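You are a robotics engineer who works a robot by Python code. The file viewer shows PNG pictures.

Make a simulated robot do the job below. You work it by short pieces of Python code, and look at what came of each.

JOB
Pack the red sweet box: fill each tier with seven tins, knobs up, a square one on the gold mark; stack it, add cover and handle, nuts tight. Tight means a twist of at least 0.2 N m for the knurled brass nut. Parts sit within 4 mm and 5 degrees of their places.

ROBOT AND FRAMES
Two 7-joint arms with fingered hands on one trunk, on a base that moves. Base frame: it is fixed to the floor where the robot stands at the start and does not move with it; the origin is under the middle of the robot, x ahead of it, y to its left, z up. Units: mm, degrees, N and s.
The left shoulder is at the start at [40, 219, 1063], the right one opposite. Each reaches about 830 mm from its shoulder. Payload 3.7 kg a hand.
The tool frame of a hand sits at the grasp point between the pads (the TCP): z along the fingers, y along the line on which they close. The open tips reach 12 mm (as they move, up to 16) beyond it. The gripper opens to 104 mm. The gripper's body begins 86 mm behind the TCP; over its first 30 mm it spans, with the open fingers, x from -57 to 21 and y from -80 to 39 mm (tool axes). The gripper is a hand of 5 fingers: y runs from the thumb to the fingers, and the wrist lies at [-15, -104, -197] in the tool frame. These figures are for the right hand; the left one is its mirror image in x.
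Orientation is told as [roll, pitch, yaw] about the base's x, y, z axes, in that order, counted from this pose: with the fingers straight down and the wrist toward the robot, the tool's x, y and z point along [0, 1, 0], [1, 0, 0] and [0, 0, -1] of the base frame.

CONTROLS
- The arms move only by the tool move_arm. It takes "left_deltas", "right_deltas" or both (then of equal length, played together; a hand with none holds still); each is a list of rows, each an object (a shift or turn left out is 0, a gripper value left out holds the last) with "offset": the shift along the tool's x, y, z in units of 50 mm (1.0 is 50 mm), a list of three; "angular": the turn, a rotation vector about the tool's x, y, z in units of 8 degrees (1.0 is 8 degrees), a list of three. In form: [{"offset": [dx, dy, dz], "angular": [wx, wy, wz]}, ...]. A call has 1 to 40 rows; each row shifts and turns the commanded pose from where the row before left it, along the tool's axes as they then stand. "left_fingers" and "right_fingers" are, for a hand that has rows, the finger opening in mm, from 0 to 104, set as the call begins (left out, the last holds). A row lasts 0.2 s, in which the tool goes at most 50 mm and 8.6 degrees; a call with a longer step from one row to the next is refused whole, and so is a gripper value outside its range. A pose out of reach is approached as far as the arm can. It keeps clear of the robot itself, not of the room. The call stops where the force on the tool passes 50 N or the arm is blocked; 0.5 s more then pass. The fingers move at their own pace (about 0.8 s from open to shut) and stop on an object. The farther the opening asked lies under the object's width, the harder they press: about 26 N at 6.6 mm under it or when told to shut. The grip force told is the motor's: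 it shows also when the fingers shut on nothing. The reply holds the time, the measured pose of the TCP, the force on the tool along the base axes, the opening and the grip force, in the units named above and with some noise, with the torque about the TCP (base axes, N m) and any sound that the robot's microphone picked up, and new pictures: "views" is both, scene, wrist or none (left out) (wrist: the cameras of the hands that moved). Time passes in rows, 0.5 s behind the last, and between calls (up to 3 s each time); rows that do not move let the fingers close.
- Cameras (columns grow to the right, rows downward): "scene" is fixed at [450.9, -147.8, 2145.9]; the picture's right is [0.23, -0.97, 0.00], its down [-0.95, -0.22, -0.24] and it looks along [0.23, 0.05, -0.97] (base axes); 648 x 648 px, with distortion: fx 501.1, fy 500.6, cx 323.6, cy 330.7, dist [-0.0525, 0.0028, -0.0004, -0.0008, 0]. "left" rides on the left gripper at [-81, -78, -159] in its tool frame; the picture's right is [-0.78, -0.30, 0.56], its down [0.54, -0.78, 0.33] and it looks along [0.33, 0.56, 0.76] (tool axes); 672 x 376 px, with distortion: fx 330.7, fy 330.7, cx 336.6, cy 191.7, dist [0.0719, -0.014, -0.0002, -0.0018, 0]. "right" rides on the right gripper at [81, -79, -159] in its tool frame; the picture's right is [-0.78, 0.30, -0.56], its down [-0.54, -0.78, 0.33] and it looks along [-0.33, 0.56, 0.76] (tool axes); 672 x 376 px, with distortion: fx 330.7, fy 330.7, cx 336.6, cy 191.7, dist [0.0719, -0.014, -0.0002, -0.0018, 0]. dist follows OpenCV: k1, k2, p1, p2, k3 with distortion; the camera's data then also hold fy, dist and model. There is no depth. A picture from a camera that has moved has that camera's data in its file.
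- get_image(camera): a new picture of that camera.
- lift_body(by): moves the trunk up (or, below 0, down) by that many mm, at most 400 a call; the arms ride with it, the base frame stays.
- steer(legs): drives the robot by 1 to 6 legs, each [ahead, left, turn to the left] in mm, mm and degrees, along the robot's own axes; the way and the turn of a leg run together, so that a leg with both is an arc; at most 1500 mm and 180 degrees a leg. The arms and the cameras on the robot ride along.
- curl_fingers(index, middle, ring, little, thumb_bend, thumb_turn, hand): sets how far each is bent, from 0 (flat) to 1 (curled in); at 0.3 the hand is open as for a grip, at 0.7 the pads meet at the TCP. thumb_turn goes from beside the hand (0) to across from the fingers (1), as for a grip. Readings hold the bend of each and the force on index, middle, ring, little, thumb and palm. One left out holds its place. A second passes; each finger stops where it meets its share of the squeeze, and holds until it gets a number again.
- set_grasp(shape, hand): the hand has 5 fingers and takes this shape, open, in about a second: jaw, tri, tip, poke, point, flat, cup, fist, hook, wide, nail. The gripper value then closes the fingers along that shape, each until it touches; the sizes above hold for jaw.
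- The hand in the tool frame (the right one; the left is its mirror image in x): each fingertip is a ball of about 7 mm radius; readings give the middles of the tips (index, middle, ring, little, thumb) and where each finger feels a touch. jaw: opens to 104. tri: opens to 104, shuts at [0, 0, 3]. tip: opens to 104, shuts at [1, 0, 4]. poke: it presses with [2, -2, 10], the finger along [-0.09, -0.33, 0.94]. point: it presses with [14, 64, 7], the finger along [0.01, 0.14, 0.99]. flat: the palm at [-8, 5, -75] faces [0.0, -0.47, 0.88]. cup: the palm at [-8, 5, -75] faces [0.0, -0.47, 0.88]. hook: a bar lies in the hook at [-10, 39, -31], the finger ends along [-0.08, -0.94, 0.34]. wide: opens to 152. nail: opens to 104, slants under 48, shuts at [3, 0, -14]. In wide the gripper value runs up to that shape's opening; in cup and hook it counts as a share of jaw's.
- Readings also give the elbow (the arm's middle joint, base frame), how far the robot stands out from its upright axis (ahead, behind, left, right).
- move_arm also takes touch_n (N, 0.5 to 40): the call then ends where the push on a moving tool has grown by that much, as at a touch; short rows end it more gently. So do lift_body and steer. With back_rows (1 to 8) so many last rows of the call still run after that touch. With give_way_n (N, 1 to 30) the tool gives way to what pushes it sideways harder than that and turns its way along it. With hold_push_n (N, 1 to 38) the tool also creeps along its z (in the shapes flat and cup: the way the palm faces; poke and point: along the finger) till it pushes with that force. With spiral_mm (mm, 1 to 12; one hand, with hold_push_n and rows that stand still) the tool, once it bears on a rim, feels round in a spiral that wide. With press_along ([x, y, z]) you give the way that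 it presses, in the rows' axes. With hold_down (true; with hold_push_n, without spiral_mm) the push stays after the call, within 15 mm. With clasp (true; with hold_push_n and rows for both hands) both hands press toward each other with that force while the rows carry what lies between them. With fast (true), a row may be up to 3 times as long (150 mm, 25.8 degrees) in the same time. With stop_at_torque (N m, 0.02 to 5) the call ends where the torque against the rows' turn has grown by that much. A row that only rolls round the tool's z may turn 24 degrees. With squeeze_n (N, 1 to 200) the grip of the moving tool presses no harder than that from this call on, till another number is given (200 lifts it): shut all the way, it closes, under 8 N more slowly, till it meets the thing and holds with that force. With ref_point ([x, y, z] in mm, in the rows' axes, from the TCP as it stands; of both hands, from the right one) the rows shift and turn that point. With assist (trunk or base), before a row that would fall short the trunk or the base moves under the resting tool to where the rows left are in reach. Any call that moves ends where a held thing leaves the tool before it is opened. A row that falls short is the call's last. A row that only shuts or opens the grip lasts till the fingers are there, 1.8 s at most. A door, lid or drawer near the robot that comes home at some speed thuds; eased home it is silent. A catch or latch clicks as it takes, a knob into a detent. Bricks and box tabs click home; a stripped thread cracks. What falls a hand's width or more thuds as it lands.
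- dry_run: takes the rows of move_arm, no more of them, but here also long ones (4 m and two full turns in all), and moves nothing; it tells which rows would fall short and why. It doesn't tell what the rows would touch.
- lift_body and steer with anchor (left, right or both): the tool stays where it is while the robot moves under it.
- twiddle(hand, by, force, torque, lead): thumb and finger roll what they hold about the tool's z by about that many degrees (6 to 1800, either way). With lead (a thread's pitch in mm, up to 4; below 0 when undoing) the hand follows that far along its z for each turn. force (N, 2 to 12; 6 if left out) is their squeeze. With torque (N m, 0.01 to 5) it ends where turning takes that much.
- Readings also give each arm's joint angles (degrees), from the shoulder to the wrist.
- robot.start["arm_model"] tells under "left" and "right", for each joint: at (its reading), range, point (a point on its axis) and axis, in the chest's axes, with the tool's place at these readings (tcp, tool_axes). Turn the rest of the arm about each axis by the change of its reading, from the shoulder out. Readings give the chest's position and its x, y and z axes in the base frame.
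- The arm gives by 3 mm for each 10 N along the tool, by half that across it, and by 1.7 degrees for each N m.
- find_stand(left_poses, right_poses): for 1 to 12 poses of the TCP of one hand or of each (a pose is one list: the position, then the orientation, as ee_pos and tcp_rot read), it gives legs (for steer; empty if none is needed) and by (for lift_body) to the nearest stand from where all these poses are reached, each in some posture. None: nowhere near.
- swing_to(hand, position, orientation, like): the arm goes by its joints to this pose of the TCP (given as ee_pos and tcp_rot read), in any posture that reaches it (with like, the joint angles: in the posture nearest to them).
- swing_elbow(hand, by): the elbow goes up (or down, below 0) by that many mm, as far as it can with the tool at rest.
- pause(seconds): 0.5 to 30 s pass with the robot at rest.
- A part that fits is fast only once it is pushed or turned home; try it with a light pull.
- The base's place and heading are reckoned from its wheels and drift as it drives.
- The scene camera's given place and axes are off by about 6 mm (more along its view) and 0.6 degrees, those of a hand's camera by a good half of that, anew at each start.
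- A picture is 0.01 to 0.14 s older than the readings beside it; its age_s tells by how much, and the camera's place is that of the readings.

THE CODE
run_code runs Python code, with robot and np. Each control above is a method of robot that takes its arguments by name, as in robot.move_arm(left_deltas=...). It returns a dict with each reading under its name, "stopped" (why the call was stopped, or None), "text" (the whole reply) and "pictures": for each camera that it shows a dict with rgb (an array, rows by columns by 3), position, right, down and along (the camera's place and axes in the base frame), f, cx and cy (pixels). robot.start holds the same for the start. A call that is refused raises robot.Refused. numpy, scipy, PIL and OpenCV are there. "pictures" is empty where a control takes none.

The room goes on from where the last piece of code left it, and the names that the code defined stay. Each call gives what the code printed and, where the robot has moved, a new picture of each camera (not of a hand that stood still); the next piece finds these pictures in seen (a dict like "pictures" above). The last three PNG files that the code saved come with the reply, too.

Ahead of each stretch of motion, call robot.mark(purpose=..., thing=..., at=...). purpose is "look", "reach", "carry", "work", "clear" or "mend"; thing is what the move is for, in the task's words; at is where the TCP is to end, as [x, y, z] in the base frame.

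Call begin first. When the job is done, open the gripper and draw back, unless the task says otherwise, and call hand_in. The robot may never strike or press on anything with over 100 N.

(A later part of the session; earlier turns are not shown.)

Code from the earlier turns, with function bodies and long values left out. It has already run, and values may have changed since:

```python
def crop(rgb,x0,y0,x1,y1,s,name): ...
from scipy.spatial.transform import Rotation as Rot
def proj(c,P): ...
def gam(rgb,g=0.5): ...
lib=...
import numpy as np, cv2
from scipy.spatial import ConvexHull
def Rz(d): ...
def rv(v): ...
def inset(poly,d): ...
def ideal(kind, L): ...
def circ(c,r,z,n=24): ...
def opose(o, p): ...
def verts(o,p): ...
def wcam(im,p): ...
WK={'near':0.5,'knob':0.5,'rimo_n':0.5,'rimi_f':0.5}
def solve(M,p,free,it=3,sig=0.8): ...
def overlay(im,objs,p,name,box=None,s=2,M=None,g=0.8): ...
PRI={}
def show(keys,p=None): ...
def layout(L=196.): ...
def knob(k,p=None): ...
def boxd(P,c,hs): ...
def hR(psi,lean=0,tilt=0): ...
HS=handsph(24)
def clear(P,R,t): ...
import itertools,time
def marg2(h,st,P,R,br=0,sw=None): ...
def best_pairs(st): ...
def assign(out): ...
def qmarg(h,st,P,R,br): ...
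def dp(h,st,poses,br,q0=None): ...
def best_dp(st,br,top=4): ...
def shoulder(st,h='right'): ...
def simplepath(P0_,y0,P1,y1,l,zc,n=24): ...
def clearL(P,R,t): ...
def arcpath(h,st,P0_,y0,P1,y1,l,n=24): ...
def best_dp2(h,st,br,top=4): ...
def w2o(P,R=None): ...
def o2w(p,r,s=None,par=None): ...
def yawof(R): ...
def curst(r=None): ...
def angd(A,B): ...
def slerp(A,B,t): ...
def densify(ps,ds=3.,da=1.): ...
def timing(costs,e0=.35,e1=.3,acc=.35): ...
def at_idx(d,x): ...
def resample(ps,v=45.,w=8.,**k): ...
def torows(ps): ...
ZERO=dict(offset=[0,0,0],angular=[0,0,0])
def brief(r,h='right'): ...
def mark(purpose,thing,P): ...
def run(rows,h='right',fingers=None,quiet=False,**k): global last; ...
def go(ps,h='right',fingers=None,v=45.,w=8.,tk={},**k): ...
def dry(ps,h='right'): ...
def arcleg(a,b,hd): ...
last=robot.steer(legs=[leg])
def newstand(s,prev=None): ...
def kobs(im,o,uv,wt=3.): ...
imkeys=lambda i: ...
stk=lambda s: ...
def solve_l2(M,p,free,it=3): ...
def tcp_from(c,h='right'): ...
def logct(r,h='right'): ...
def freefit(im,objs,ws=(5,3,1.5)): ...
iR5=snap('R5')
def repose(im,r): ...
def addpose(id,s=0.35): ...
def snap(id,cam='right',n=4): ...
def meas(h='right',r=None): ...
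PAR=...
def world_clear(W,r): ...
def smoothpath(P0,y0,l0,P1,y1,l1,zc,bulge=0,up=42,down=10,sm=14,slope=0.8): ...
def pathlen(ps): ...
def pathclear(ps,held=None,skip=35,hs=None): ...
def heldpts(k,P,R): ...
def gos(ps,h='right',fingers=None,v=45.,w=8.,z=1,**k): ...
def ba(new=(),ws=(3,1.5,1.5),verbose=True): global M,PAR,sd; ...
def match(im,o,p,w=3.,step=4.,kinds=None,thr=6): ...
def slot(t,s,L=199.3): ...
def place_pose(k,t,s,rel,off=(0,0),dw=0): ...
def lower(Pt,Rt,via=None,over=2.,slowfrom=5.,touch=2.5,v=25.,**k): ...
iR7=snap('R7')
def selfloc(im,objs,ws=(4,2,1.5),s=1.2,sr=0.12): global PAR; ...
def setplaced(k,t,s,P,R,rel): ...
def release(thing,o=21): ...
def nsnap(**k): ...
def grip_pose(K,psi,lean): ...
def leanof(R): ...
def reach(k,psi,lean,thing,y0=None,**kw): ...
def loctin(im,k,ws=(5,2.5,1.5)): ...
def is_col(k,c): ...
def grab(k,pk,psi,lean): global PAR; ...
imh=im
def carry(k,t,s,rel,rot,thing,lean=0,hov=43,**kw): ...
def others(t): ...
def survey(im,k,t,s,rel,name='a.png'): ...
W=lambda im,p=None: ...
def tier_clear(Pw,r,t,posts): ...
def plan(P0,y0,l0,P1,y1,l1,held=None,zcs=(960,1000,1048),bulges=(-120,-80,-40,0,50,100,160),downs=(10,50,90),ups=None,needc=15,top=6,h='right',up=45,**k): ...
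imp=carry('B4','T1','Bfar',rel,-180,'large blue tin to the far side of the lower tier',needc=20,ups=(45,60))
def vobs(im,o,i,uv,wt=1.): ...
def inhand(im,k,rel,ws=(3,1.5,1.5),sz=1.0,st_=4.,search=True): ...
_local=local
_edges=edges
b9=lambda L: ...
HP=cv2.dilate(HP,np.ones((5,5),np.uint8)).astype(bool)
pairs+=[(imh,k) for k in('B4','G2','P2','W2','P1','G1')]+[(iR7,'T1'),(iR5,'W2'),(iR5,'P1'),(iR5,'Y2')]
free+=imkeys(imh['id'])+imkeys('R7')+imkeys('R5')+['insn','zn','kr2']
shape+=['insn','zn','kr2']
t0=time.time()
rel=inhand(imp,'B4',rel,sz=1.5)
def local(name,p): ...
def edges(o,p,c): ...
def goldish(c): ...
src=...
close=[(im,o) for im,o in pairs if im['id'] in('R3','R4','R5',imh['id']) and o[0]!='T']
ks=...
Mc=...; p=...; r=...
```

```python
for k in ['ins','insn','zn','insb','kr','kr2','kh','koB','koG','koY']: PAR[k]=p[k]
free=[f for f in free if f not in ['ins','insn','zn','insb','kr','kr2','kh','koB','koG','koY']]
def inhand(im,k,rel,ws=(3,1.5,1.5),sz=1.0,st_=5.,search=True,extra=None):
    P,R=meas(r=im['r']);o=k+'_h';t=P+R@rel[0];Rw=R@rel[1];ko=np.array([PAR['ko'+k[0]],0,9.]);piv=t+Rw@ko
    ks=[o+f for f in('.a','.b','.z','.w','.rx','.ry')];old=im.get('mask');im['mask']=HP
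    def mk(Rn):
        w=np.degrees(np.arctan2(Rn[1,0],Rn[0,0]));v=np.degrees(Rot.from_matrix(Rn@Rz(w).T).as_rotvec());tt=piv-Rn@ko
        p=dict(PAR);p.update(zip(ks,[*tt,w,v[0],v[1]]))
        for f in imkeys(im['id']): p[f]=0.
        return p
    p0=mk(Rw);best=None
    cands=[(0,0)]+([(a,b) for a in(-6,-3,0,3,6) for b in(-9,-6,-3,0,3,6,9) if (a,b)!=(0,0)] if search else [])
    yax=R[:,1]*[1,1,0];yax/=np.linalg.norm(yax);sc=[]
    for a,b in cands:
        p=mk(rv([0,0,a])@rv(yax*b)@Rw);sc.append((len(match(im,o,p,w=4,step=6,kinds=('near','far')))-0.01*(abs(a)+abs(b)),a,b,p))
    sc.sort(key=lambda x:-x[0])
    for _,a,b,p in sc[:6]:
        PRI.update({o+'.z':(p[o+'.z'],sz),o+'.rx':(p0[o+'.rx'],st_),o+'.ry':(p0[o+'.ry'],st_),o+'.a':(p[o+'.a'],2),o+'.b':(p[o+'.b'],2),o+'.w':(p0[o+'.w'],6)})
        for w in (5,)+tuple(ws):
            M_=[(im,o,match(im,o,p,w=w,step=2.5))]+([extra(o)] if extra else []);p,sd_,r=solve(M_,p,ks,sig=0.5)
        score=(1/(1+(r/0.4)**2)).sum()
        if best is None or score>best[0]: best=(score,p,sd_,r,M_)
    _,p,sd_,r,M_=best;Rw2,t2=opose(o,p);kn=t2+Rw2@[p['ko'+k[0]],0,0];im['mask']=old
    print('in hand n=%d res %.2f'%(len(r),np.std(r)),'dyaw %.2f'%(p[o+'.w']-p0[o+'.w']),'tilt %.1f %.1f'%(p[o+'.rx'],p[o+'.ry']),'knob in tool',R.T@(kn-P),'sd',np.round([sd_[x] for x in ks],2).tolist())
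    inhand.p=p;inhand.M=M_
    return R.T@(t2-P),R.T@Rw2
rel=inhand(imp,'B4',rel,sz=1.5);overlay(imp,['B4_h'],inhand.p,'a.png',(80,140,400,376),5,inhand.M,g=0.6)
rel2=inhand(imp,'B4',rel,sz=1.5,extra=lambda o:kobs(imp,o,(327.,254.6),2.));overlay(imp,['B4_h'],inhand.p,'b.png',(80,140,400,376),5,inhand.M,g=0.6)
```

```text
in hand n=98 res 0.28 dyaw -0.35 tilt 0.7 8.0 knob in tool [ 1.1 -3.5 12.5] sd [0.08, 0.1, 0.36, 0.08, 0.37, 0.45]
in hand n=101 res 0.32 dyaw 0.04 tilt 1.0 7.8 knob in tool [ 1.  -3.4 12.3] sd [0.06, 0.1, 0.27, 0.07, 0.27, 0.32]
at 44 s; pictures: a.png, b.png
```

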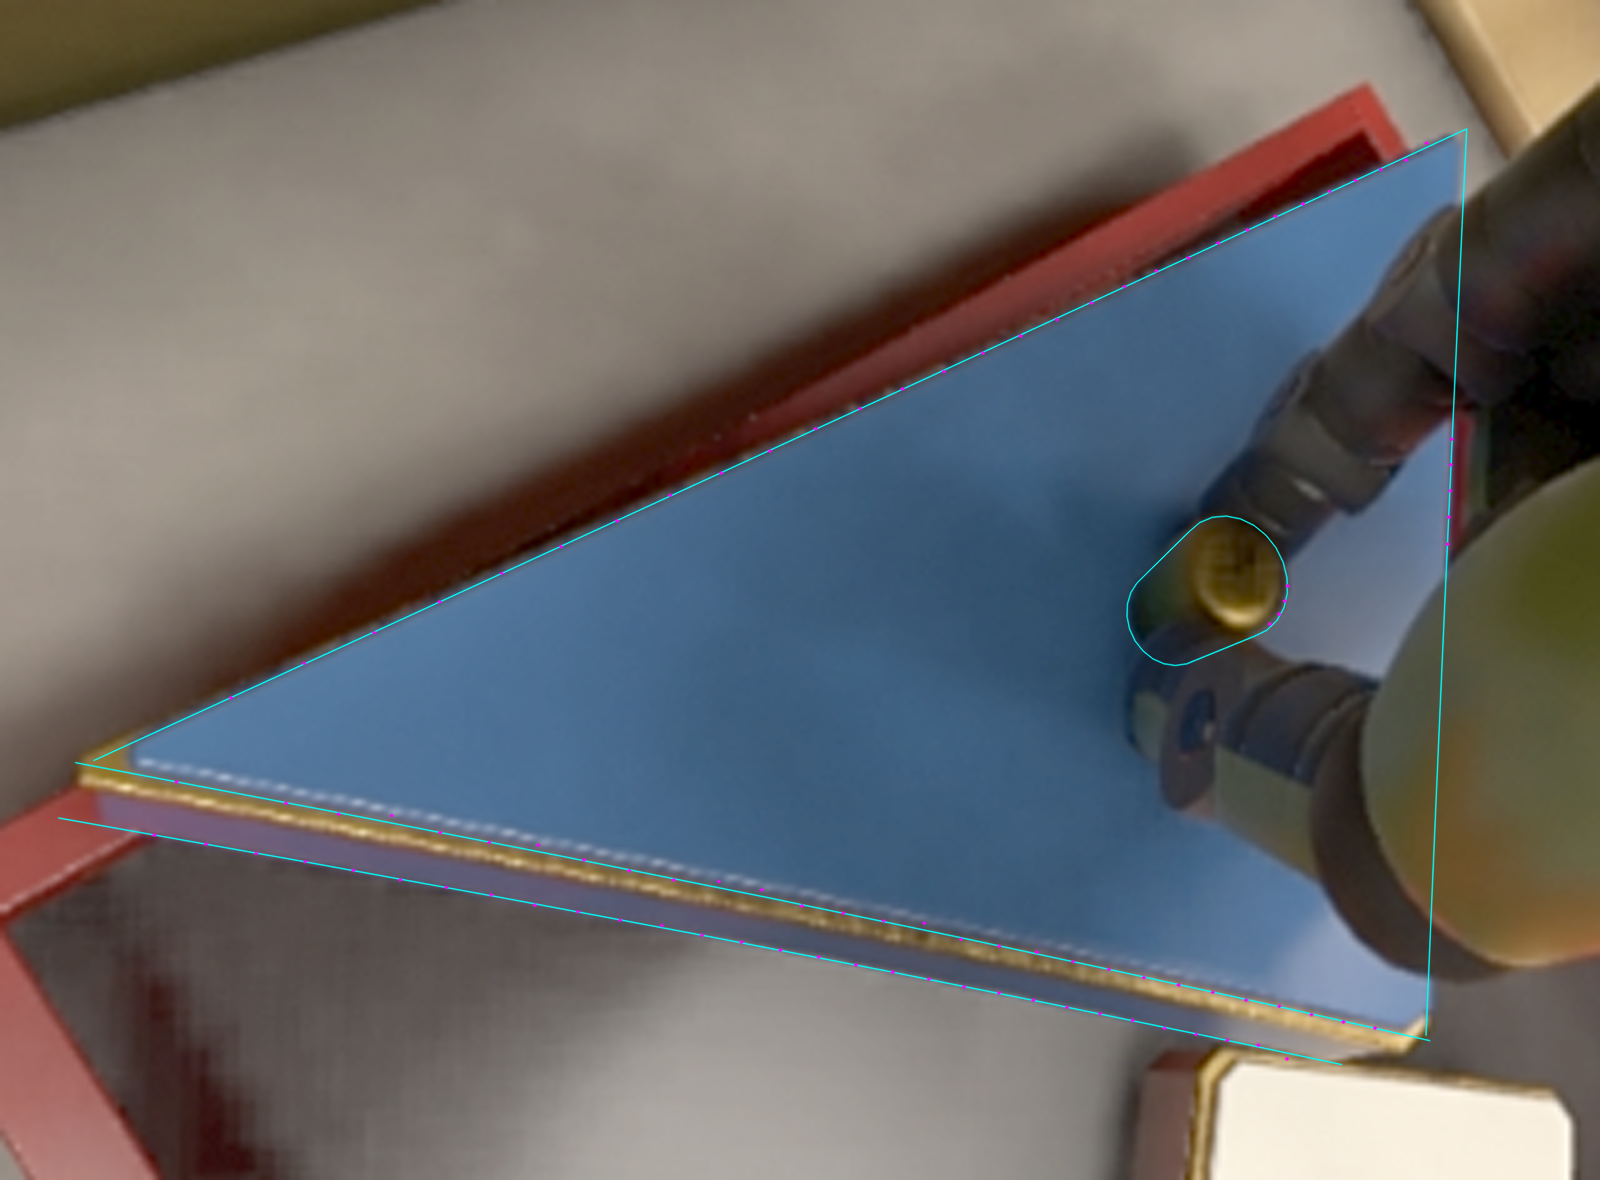

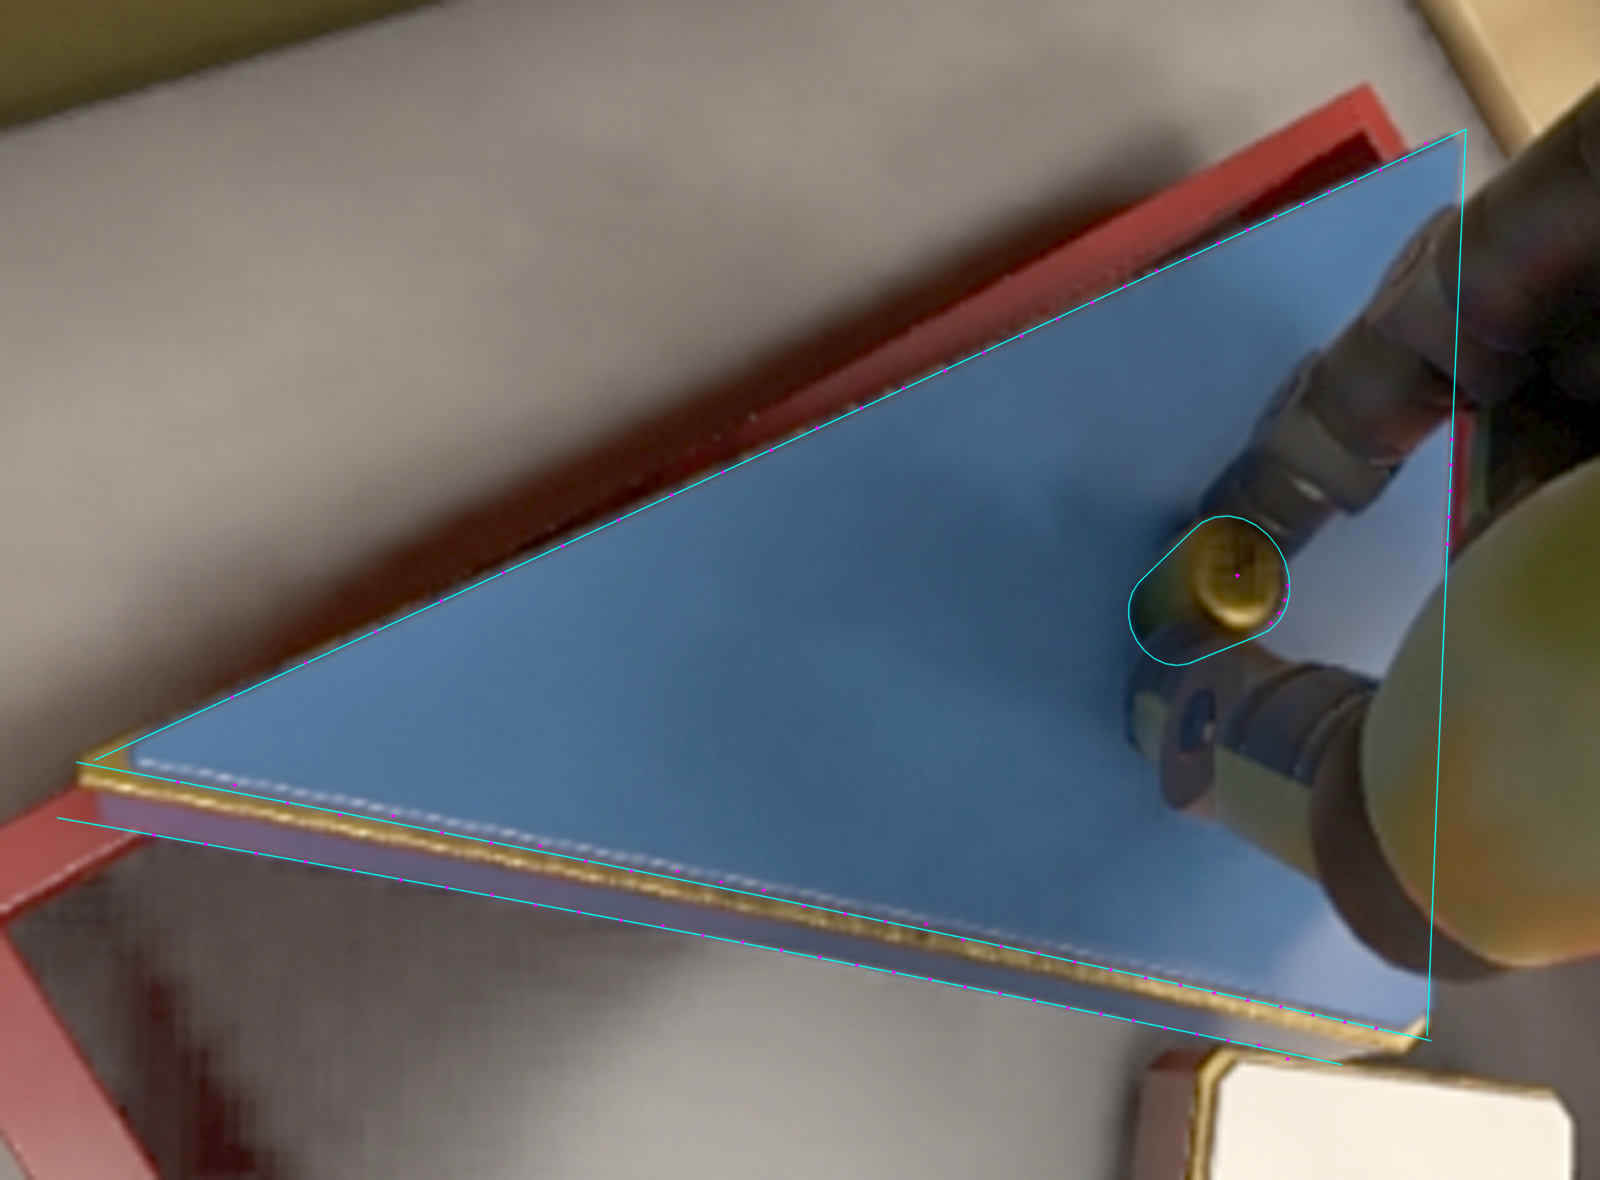

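```python
def survey(im,k,t,s,rel,name='a.png',**kw):
    rel=inhand(im,k,rel,**kw);ph=inhand.p;Mh=inhand.M
    uv=proj(wcam(im,ph),verts(k+'_h',ph));m=np.zeros((376,672),np.uint8);cv2.fillConvexPoly(m,cv2.convexHull(np.clip(uv,-2000,2000).astype(np.int32)),1)
    im['mask']=HP|cv2.dilate(m,np.ones((9,9),np.uint8)).astype(bool)
    im['kinds']=('rimo_n','rimo_f','rimi_n','rimi_f','bot')+(('floor',) if len(others(t))<2 else ())
    P2,R2=selfloc(im,[t],s=0.8);p=dict(selfloc.p);Ms=selfloc.M
    c=P2+R2@rel[0];Rw=R2@rel[1];w=np.degrees(np.arctan2(Rw[1,0],Rw[0,0]));v=np.degrees(Rot.from_matrix(Rw@Rz(w).T).as_rotvec());o=k+'_h'
    p.update({o+'.a':c[0],o+'.b':c[1],o+'.z':c[2],o+'.w':w,o+'.rx':v[0],o+'.ry':v[1]})
    Ks,ws=slot(t,s);per={'W':90,'P':180}.get(s,360);e=c+Rw@[PAR['ko'+k[0]],0,0]-Ks;ew=(w-ws+per/2)%per-per/2
    print('knob - slot',e,'yaw err %.2f'%ew,'tilt',v[:2]);survey.e=(e,ew,v);survey.p=p
    overlay(im,[t,o]+others(t),p,name,(0,0,480,376),3.4,Ms+Mh,g=0.65)
    return rel,P2,R2
def slot(t,s,L=199.6):
    R,c=opose(t,PAR);(a,b),w=layout(L)[s]
    return c+R@np.array([a,b,-PAR['D'+t]+PAR['th']]),w+PAR[t+'.w']
def setdown(k,t,s,rel,P2,R2,off=(0,0),dw=0,via=3,**kw):
    Pt,Rt,cen,ws=place_pose(k,t,s,rel,off,dw);P,R=meas()
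    Pt=Pt+(P-P2);Rt=R@R2.T@Rt
    print('to',Pt-P,'turn %.1f'%angd(R,Rt),'hand clear %.1f'%clear(Pt,Rt,t))
    lower(Pt,Rt,via=P[2]-via,**kw);print(' at',meas()[0]-Pt,last['right_finger forces'])
    return nsnap()
rel,P2,R2=survey(imp,'B4','T1','Bfar',rel2,search=False)
im2=setdown('B4','T1','Bfar',rel,P2,R2,off=(-2,0),via=0)
rel,P2,R2=survey(im2,'B4','T1','Bfar',rel)
```

```text
in hand n=99 res 0.34 dyaw -0.09 tilt 0.7 8.1 knob in tool [ 1.1 -3.4 12.6] sd [0.08, 0.1, 0.34, 0.08, 0.36, 0.45]
selfloc n=22 res 0.17 dTCP [-0.5 -0.6  0. ] drot [-0.04, 0.02, -0.06] sd [0.42, 0.38, 0.8]
knob - slot [ 1.6 -0.2 48.2] yaw err -4.75 tilt [0.7 8.1]
to [ -5.1   0.3 -48.2] turn 9.4 hand clear 18.0
R t=47.6 stop= None P [ 970.7 -427.2  903.2] yaw -55.8 z-axis [8.  0.1] F [-0.1, -0.2, 0.1] M [0.04, 0.05, -0.01] open 6.5 grip 9.7 q [ 109   81 -127   70   56  -61   92] elb [ 595. -413. 1165.]
 at [ 0.6 -0.4  0.1] [10.7, 0.0, 0.0, 0.1, 9.9, 0.0]
in hand n=68 res 0.52 dyaw -356.81 tilt 0.4 -1.2 knob in tool [ 0.3 -4.2 11.8] sd [0.19, 0.15, 0.68, 0.15, 0.7, 0.83]
selfloc n=65 res 0.13 dTCP [-0.8 -0.3 -0.3] drot [-0.03, 0.03, -0.01] sd [0.37, 0.73, 0.63]
knob - slot [-2.8  0.2  0.4] yaw err 2.56 tilt [ 0.4 -1.2]
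at 48 s; pictures: scene, right, a.png
```

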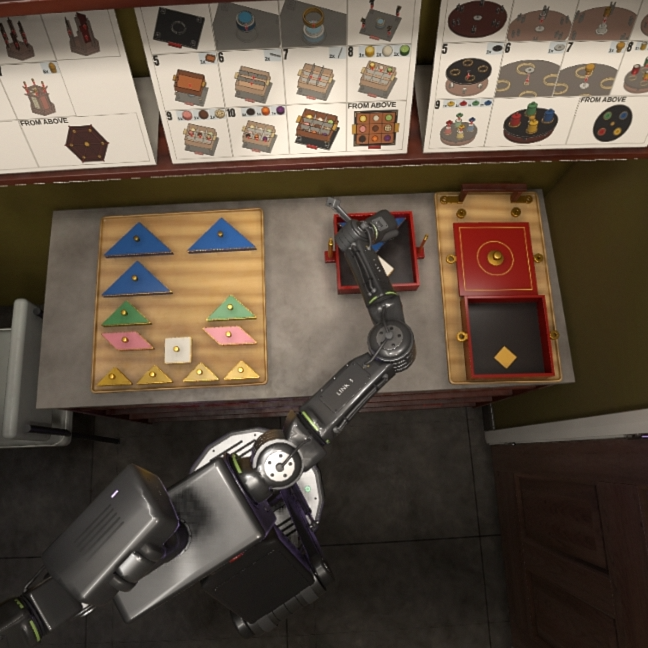

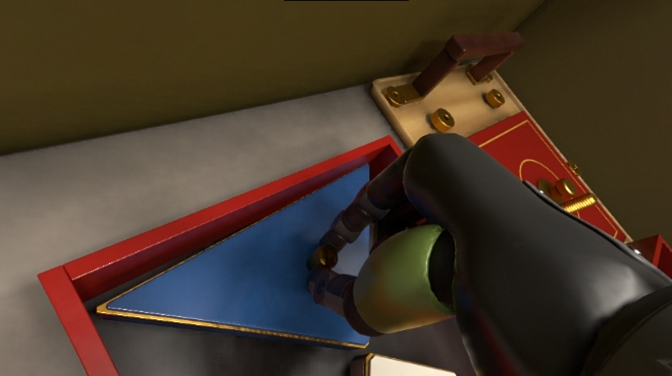

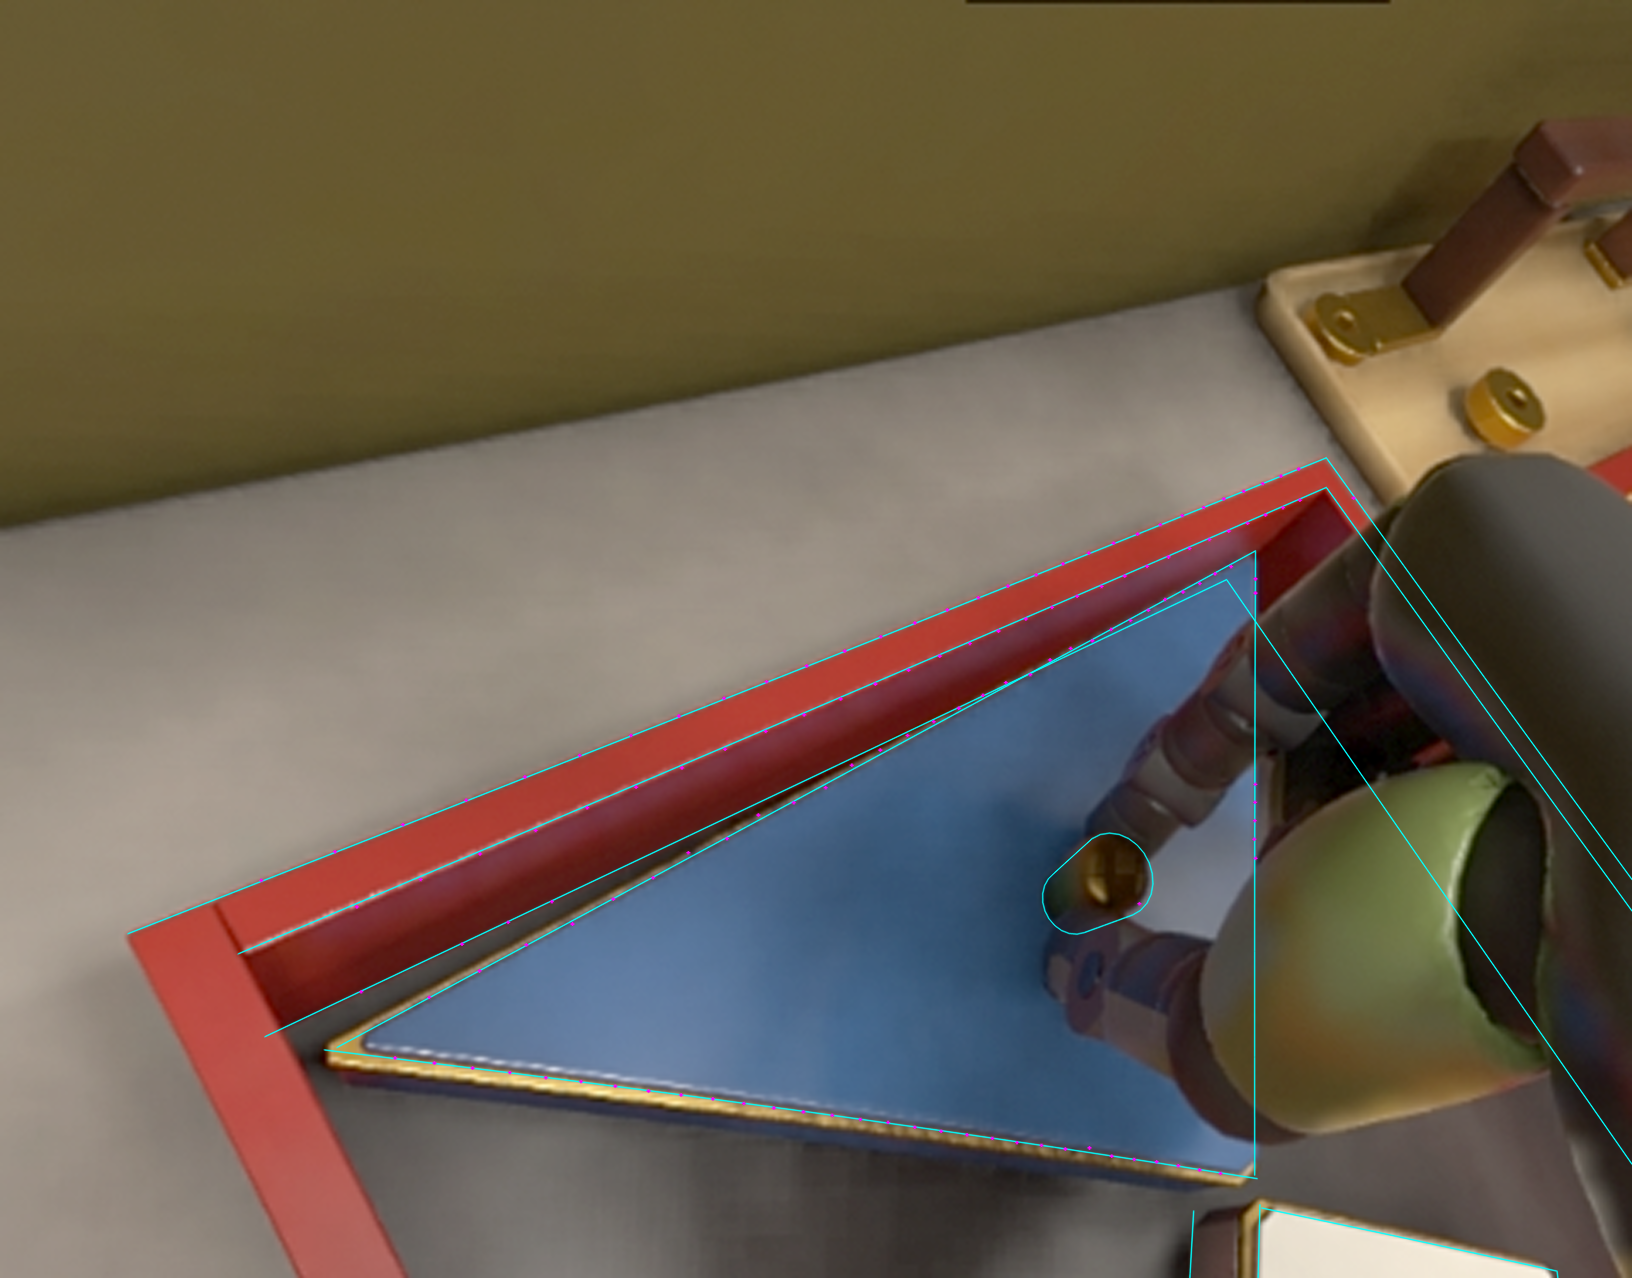

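```python
def adjust(k,t,s,rel,off=(0,0),gain=1.,dz=0.,touch=4):
    e,ew,v=survey.e;P,R=meas();Kn=P+R@(rel[0]+rel[1]@[PAR['ko'+k[0]],0,0]);dR=Rz(-ew*gain)
    Pt=Kn+dR@(P-Kn)+[off[0]-e[0],off[1]-e[1],dz];Rt=dR@R
    n=max(2,int(np.ceil(max(np.linalg.norm(Pt-P)/1.5,abs(ew*gain)/1.2))))
    run(torows([(P+(Pt-P)*i/n,slerp(R,Rt,i/n)) for i in range(n+1)]),touch_n=touch);print(' at',meas()[0]-Pt)
    return nsnap()
im2=adjust('B4','T1','Bfar',rel,off=(0.8,0),gain=1.2)
rel,P2,R2=survey(im2,'B4','T1','Bfar',rel,st_=1)
```

```text
R t=48.7 stop= None P [ 972.4 -428.1  901.4] yaw -58.6 z-axis [ 8.  -0.3] F [-1.6, -0.4, -0.2] M [-0.01, 0.04, -0.03] open 6.6 grip 10.1 q [ 108   79 -127   68   57  -62   94] elb [ 603. -404. 1173.]
 at [-1.7 -0.7 -1.8]
in hand n=67 res 0.31 dyaw 0.29 tilt 0.1 -0.4 knob in tool [ 0.8 -4.3 12.2] sd [0.16, 0.14, 0.59, 0.12, 0.56, 0.66]
selfloc n=61 res 0.21 dTCP [ 0.8 -0.3  0.3] drot [-0.02, -0.04, -0.01] sd [0.36, 0.77, 0.71]
knob - slot [ 1.1 -0.3 -1.2] yaw err 0.04 tilt [ 0.1 -0.5]
at 49 s; pictures: scene, right, a.png
```

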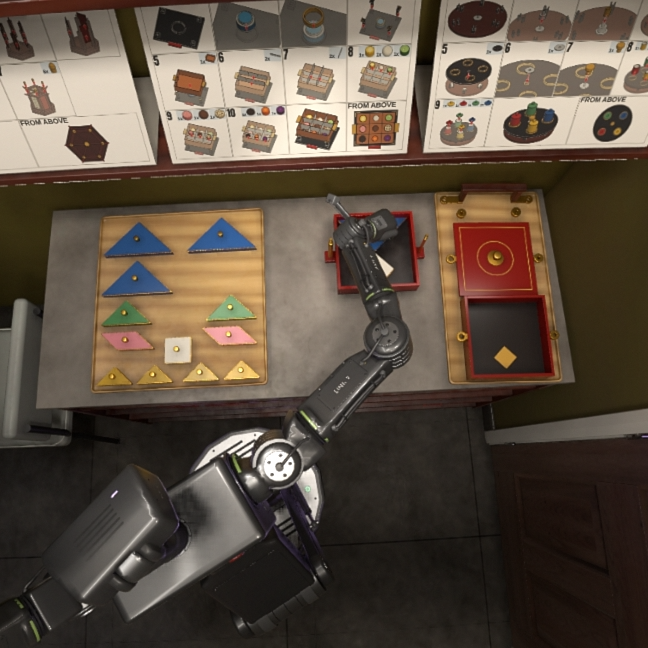

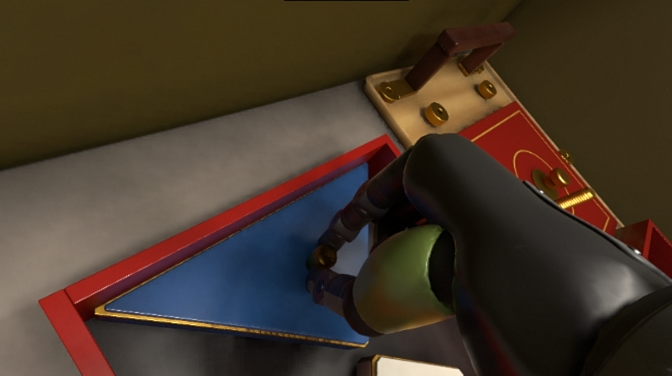

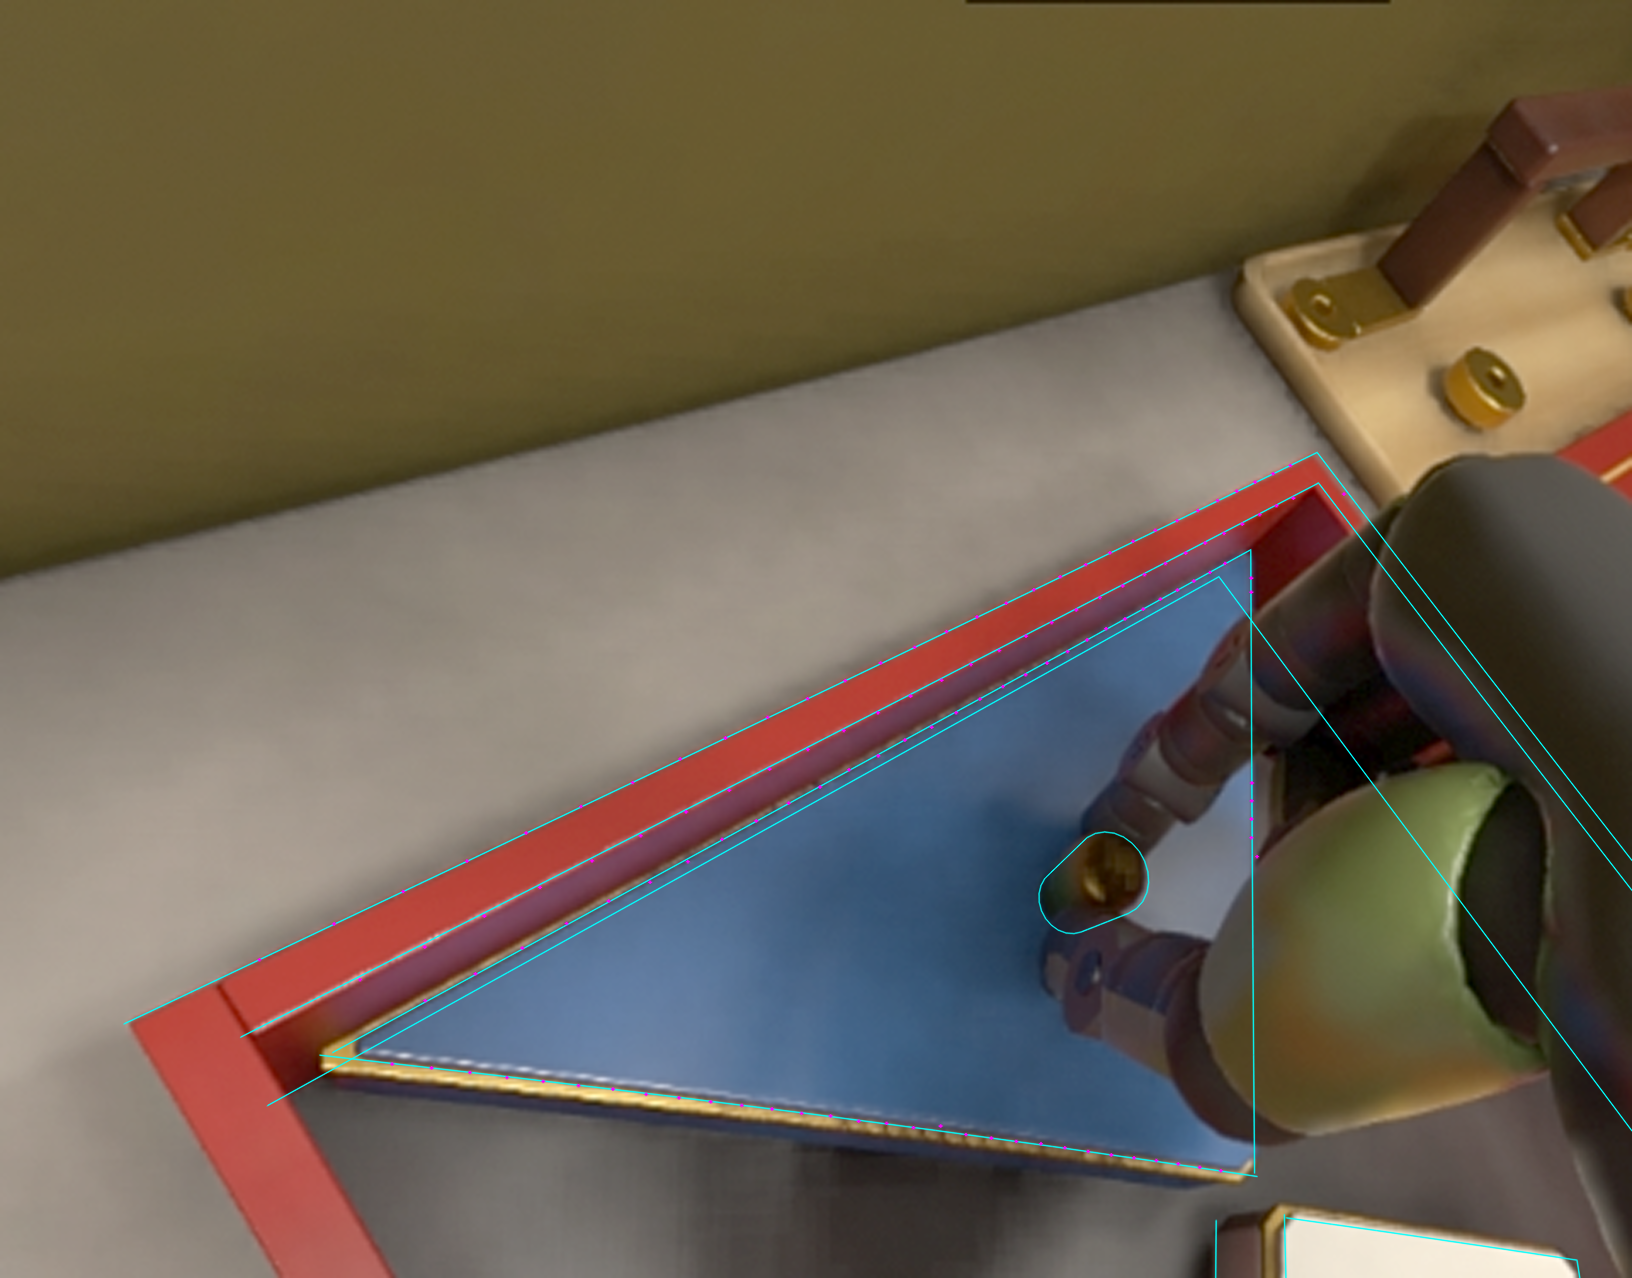

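```python
setplaced('B4','T1','Bfar',P2,R2,rel)
release('large blue tin')
G0=np.array([0.3,-2.0,0])
def grab(k,pk,psi,lean,sq=10):
    for f in 'abw': PAR[k+'.'+f]=pk[k+'.'+f]
    Pg,Rg=grip_pose(knob(k),psi,lean);P,R=meas()
    ps=resample([(P,R),(Pg+[0,0,16],Rg),(Pg,Rg)],14,3,e0=.5,e1=.25,acc=.4)
    run(torows(ps),quiet=True);P,R=meas();print('at knob err',P-Pg,last['right_force'])
    run([ZERO]*3,fingers=0,squeeze_n=sq);print('touch',last.get('right_touch'),last['right_fingertips'][0],last['right_fingertips'][4])
    im=nsnap();P,R=meas();Rw,t=opose(k,PAR)
    rel=inhand(im,k,(R.T@(t-P),R.T@Rw),sz=0.6,st_=0.6,search=False);overlay(im,[k+'_h'],inhand.p,'b.png',(100,80,460,376),3,inhand.M);return rel
imh=reach('B2',85,0,'large blue tin')
if imh:
    pk=loctin(imh,'B2')
    if np.linalg.norm(knob('B2',pk)-knob('B2'))<4: rel=grab('B2',pk,85,0,sq=18)
```

```text
open 27.6 [0.8, -0.9, 1.7]
plan z,bulge,up,down,clear,margin,len (960, 50, 30, 10, 27, -2, 487) 18 ok
R t=55.7 stop= None P [982.5  -4.1 929.2] yaw 85.0 z-axis [ 0.1 -0.1] F [-0.7, 0.5, 0.2] M [-0.02, -0.02, -0.01] open 27.0 grip 0.0 q [ 86  34 -89  20 125 -75 -75] elb [ 698. -169. 1143.]
 err [ 0.4  1.1 -1.4]
tin B2 n=103 res 0.18 moved [ 1.2 -0.2  0. ] yaw 0.91 [0.09, 0.16, 0.13]
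at knob err [ 0.9 -2.  -0.9] [-0.2, -0.1, 0.2]
R t=58.9 stop= None P [984.1  -7.3 899.8] yaw 85.3 z-axis [-0.  -0.2] F [0.1, -0.3, -0.4] M [0.0, 0.0, -0.01] open 9.8 grip 13.9 q [ 83  29 -87   9 126 -76 -81] elb [ 696. -146. 1131.]
touch [[0.2, 6.2, 4.1], None, None, None, [-0.6, -7.0, 3.4]] [0.5, 10.9, 3.9] [-0.6, -12.3, 2.0]
in hand n=97 res 0.25 dyaw 3.54 tilt 0.1 -0.7 knob in tool [ 0.4 -2.1 12.9] sd [0.12, 0.16, 0.3, 0.14, 0.35, 0.25]
at 59 s; pictures: scene, right, a.png, b.png
```

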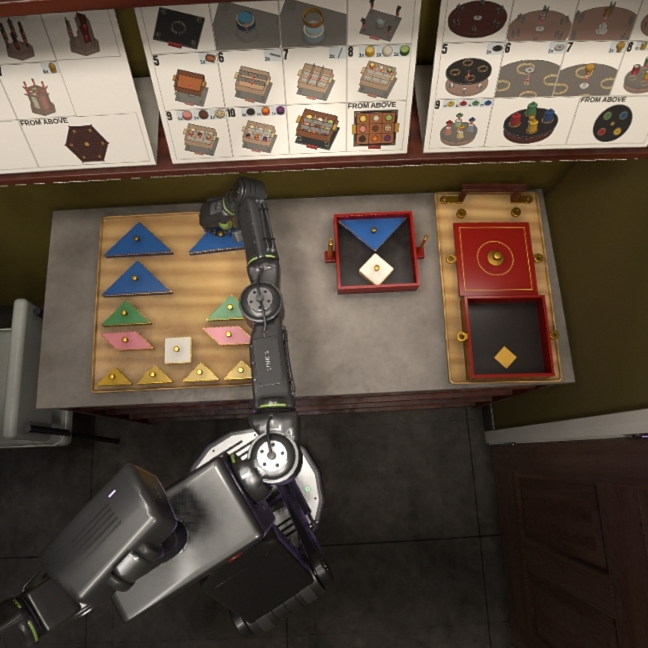

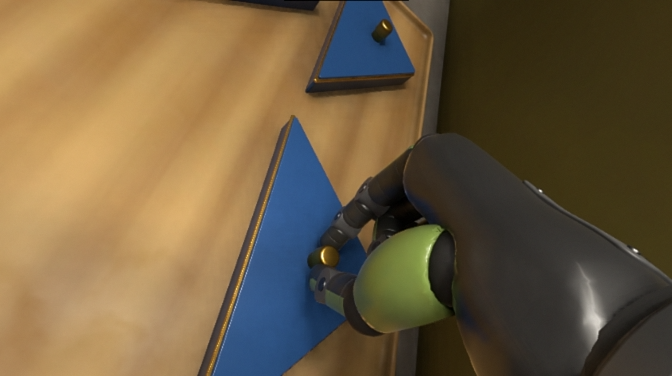

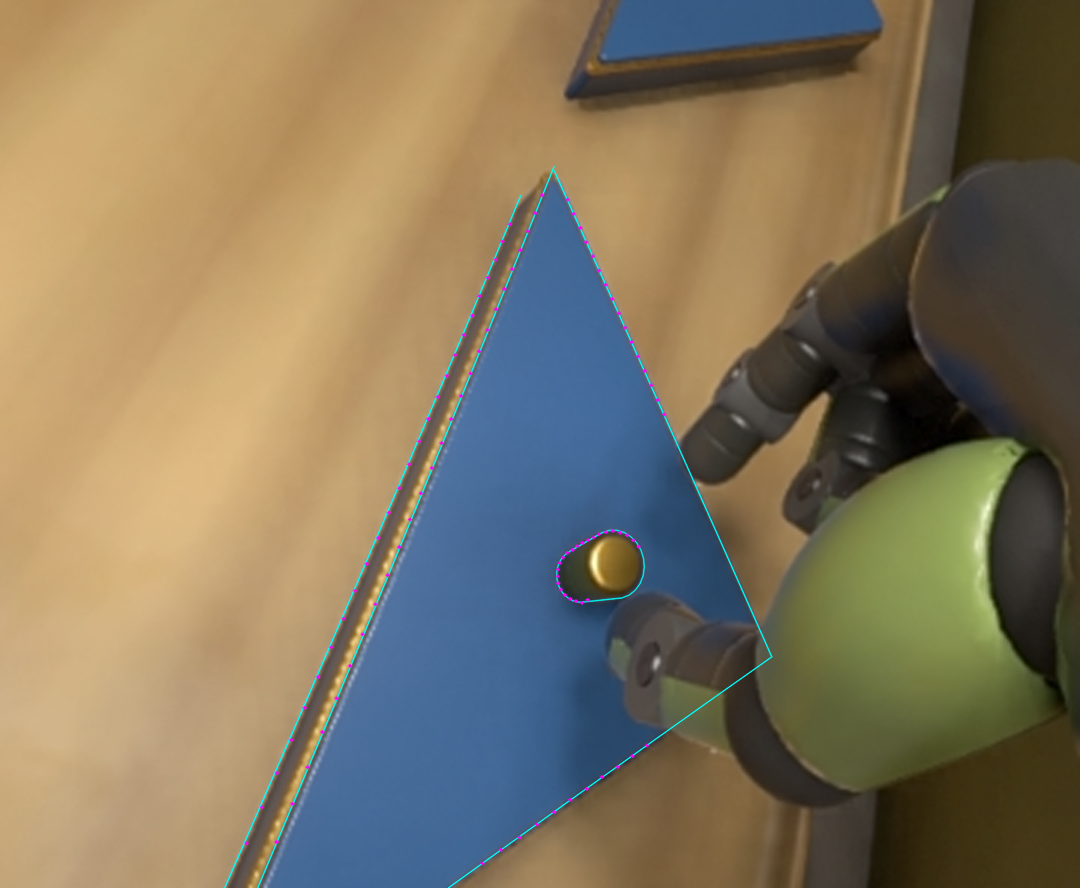

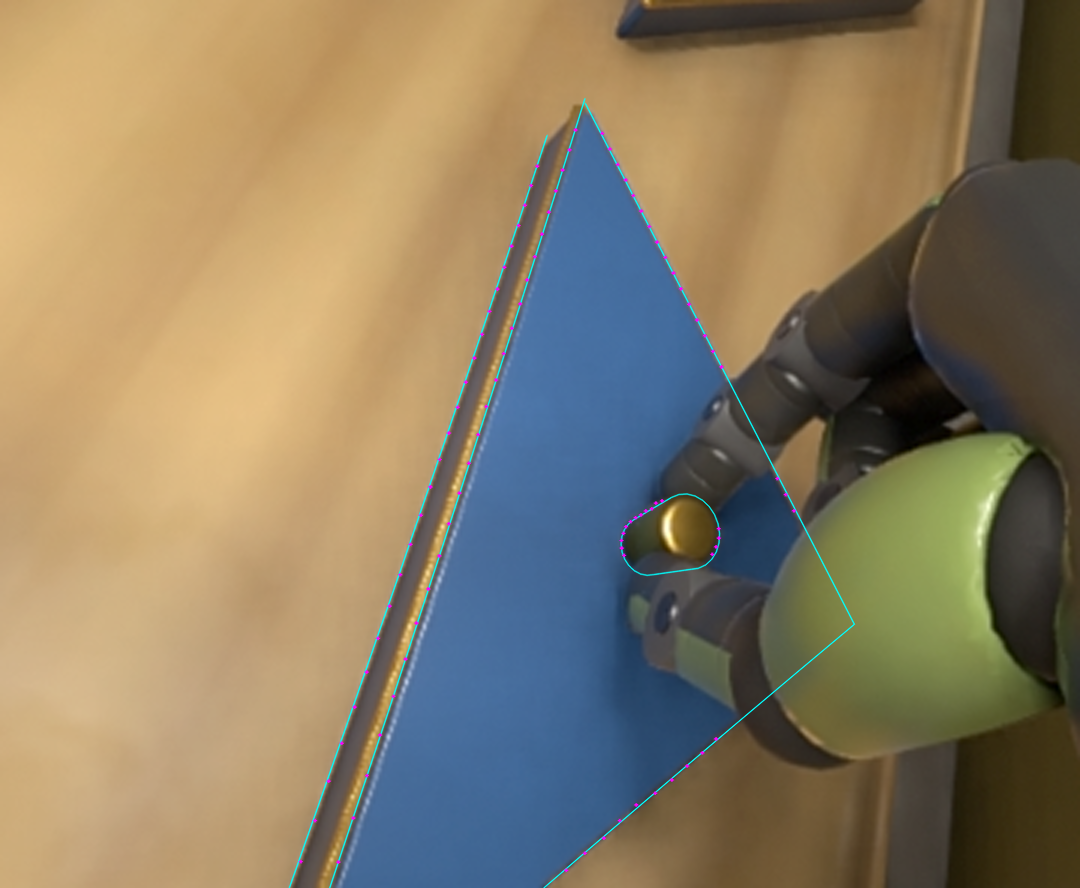

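```python
imp=carry('B2','T1','Bleft',rel,-90,'large blue tin to the left side of the lower tier',needc=20,ups=(45,),hov=52)
if imp: rel,P2,R2=survey(imp,'B2','T1','Bleft',rel)
```

```text
NO PLAN 0
at 59 s; pictures: none, as the robot has not moved
```

```python
P,R=meas();held=heldpts('B2',P,R);Ks,ws=slot('T1','Bleft');st=curst()
for zc in(1000,1048):
    for b in(-120,-40,0,50):
      for dn in(50,90,110):
        ps=smoothpath(P,85,0,Ks+[0,0,70],-9,0,zc,b,down=dn,up=45)
        print(zc,b,dn,round(pathclear(ps,None)),round(pathclear(ps,held)),round(pathclear(ps,held,skip=3)),round(dp('right',st,resample(ps,40,7,e0=1,e1=1),0,np.array(last['right_joint angles']))[0]),round(dp('right',st,resample(ps,40,7,e0=1,e1=1)[3:],0)[0]))
```

```text
1000 -120 50 14 -3 -3 -23 32
1000 -120 90 14 -3 -3 -23 32
1000 -120 110 14 -3 -3 -23 32
1000 -40 50 5 0 -2 -23 48
1000 -40 90 5 0 -2 -23 48
1000 -40 110 5 0 -2 -23 48
1000 0 50 3 2 -2 -23 33
1000 0 90 3 2 -2 -23 33
1000 0 110 3 2 -2 -23 33
1000 50 50 14 0 0 -23 9
1000 50 90 14 0 0 -23 9
1000 50 110 14 0 0 -23 9
1048 -120 50 44 28 10 -23 34
1048 -120 90 44 28 26 -23 34
1048 -120 110 44 28 26 -23 34
1048 -40 50 32 28 8 -23 43
1048 -40 90 31 28 25 -23 43
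1048 -40 110 31 28 25 -23 43
1048 0 50 27 27 8 -23 35
1048 0 90 27 27 26 -23 34
1048 0 110 27 27 26 -23 34
1048 50 50 27 25 11 -23 10
1048 50 90 27 27 27 -23 10
1048 50 110 27 27 27 -23 10
at 59 s; pictures: none, as the robot has not moved
```

```python
def post_clear(W,r):
    R,c=opose('T1',PAR);P=(W-c)@R
    return min((np.hypot(np.hypot(P[:,0],P[:,1]-s*121),np.maximum(P[:,2]-70,0))-6-r).min() for s in(1,-1))
def pathclear(ps,held=None,skip=35,hs=None):
    hs=HS if hs is None else hs
    pts_=hs if held is None else np.r_[hs,held];m=999;pc=[]
    for P,R in ps:
        W=pts_[:,:3]@R.T+P;pc.append(post_clear(W,pts_[:,3]))
        if np.linalg.norm((P-ps[0][0])[:2])<skip or np.linalg.norm((P-ps[-1][0])[:2])<skip: continue
        m=min(m,world_clear(W,pts_[:,3]))
    e=min(pc[0],pc[-1])
    return m if min(pc)>=e-1.5 else min(m,min(pc))
_dp=dp
def dp(h,st,poses,br,q0=None):
    ok=[qmarg(h,st,P,R,br)[0] is not None and qmarg(h,st,P,R,br)[1].max()>4 for P,R in (poses[:4]+poses[-4:])]
    i=0
    while i<4 and not ok[i]: i+=1
    j=0
    while j<4 and not ok[-1-j]: j+=1
    return _dp(h,st,poses[i:len(poses)-j],br,q0 if i==0 else None)
imp=carry('B2','T1','Bleft',rel,-90,'large blue tin to the left side of the lower tier',needc=20,ups=(45,),hov=52)
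if imp: rel,P2,R2=survey(imp,'B2','T1','Bleft',rel)
```

```text
plan z,bulge,up,down,clear,margin,len (1048, -40, 45, 90, 28, 24, 531) 14 ok
R t=63.5 stop= None P [ 913.  -365.3  962. ] yaw -8.8 z-axis [-0.1  0.3] F [-0.5, -0.1, -2.0] M [-0.02, -0.02, -0.04] open 8.5 grip 18.0 q [ 105   96 -102   88   68  -61   36] elb [ 530. -453. 1150.]
 err [-2.2  1.5  0.4] [15.6, 0.0, 0.1, 0.0, 15.5, 0.0] [[2.6, 6.7, 4.3], None, None, None, [3.2, -6.8, 3.0]]
in hand n=66 res 0.21 dyaw -5.37 tilt -4.8 2.7 knob in tool [ 1.4 -1.6 14. ] sd [0.16, 0.24, 0.6, 0.17, 1.06, 0.55]
selfloc n=37 res 0.20 dTCP [0.3 1.2 0.3] drot [0.04, -0.02, 0.04] sd [0.61, 0.42, 0.63]
knob - slot [-1.4  3.6 57.8] yaw err -5.40 tilt [-4.7  2.6]
at 64 s; pictures: scene, right, a.png
```

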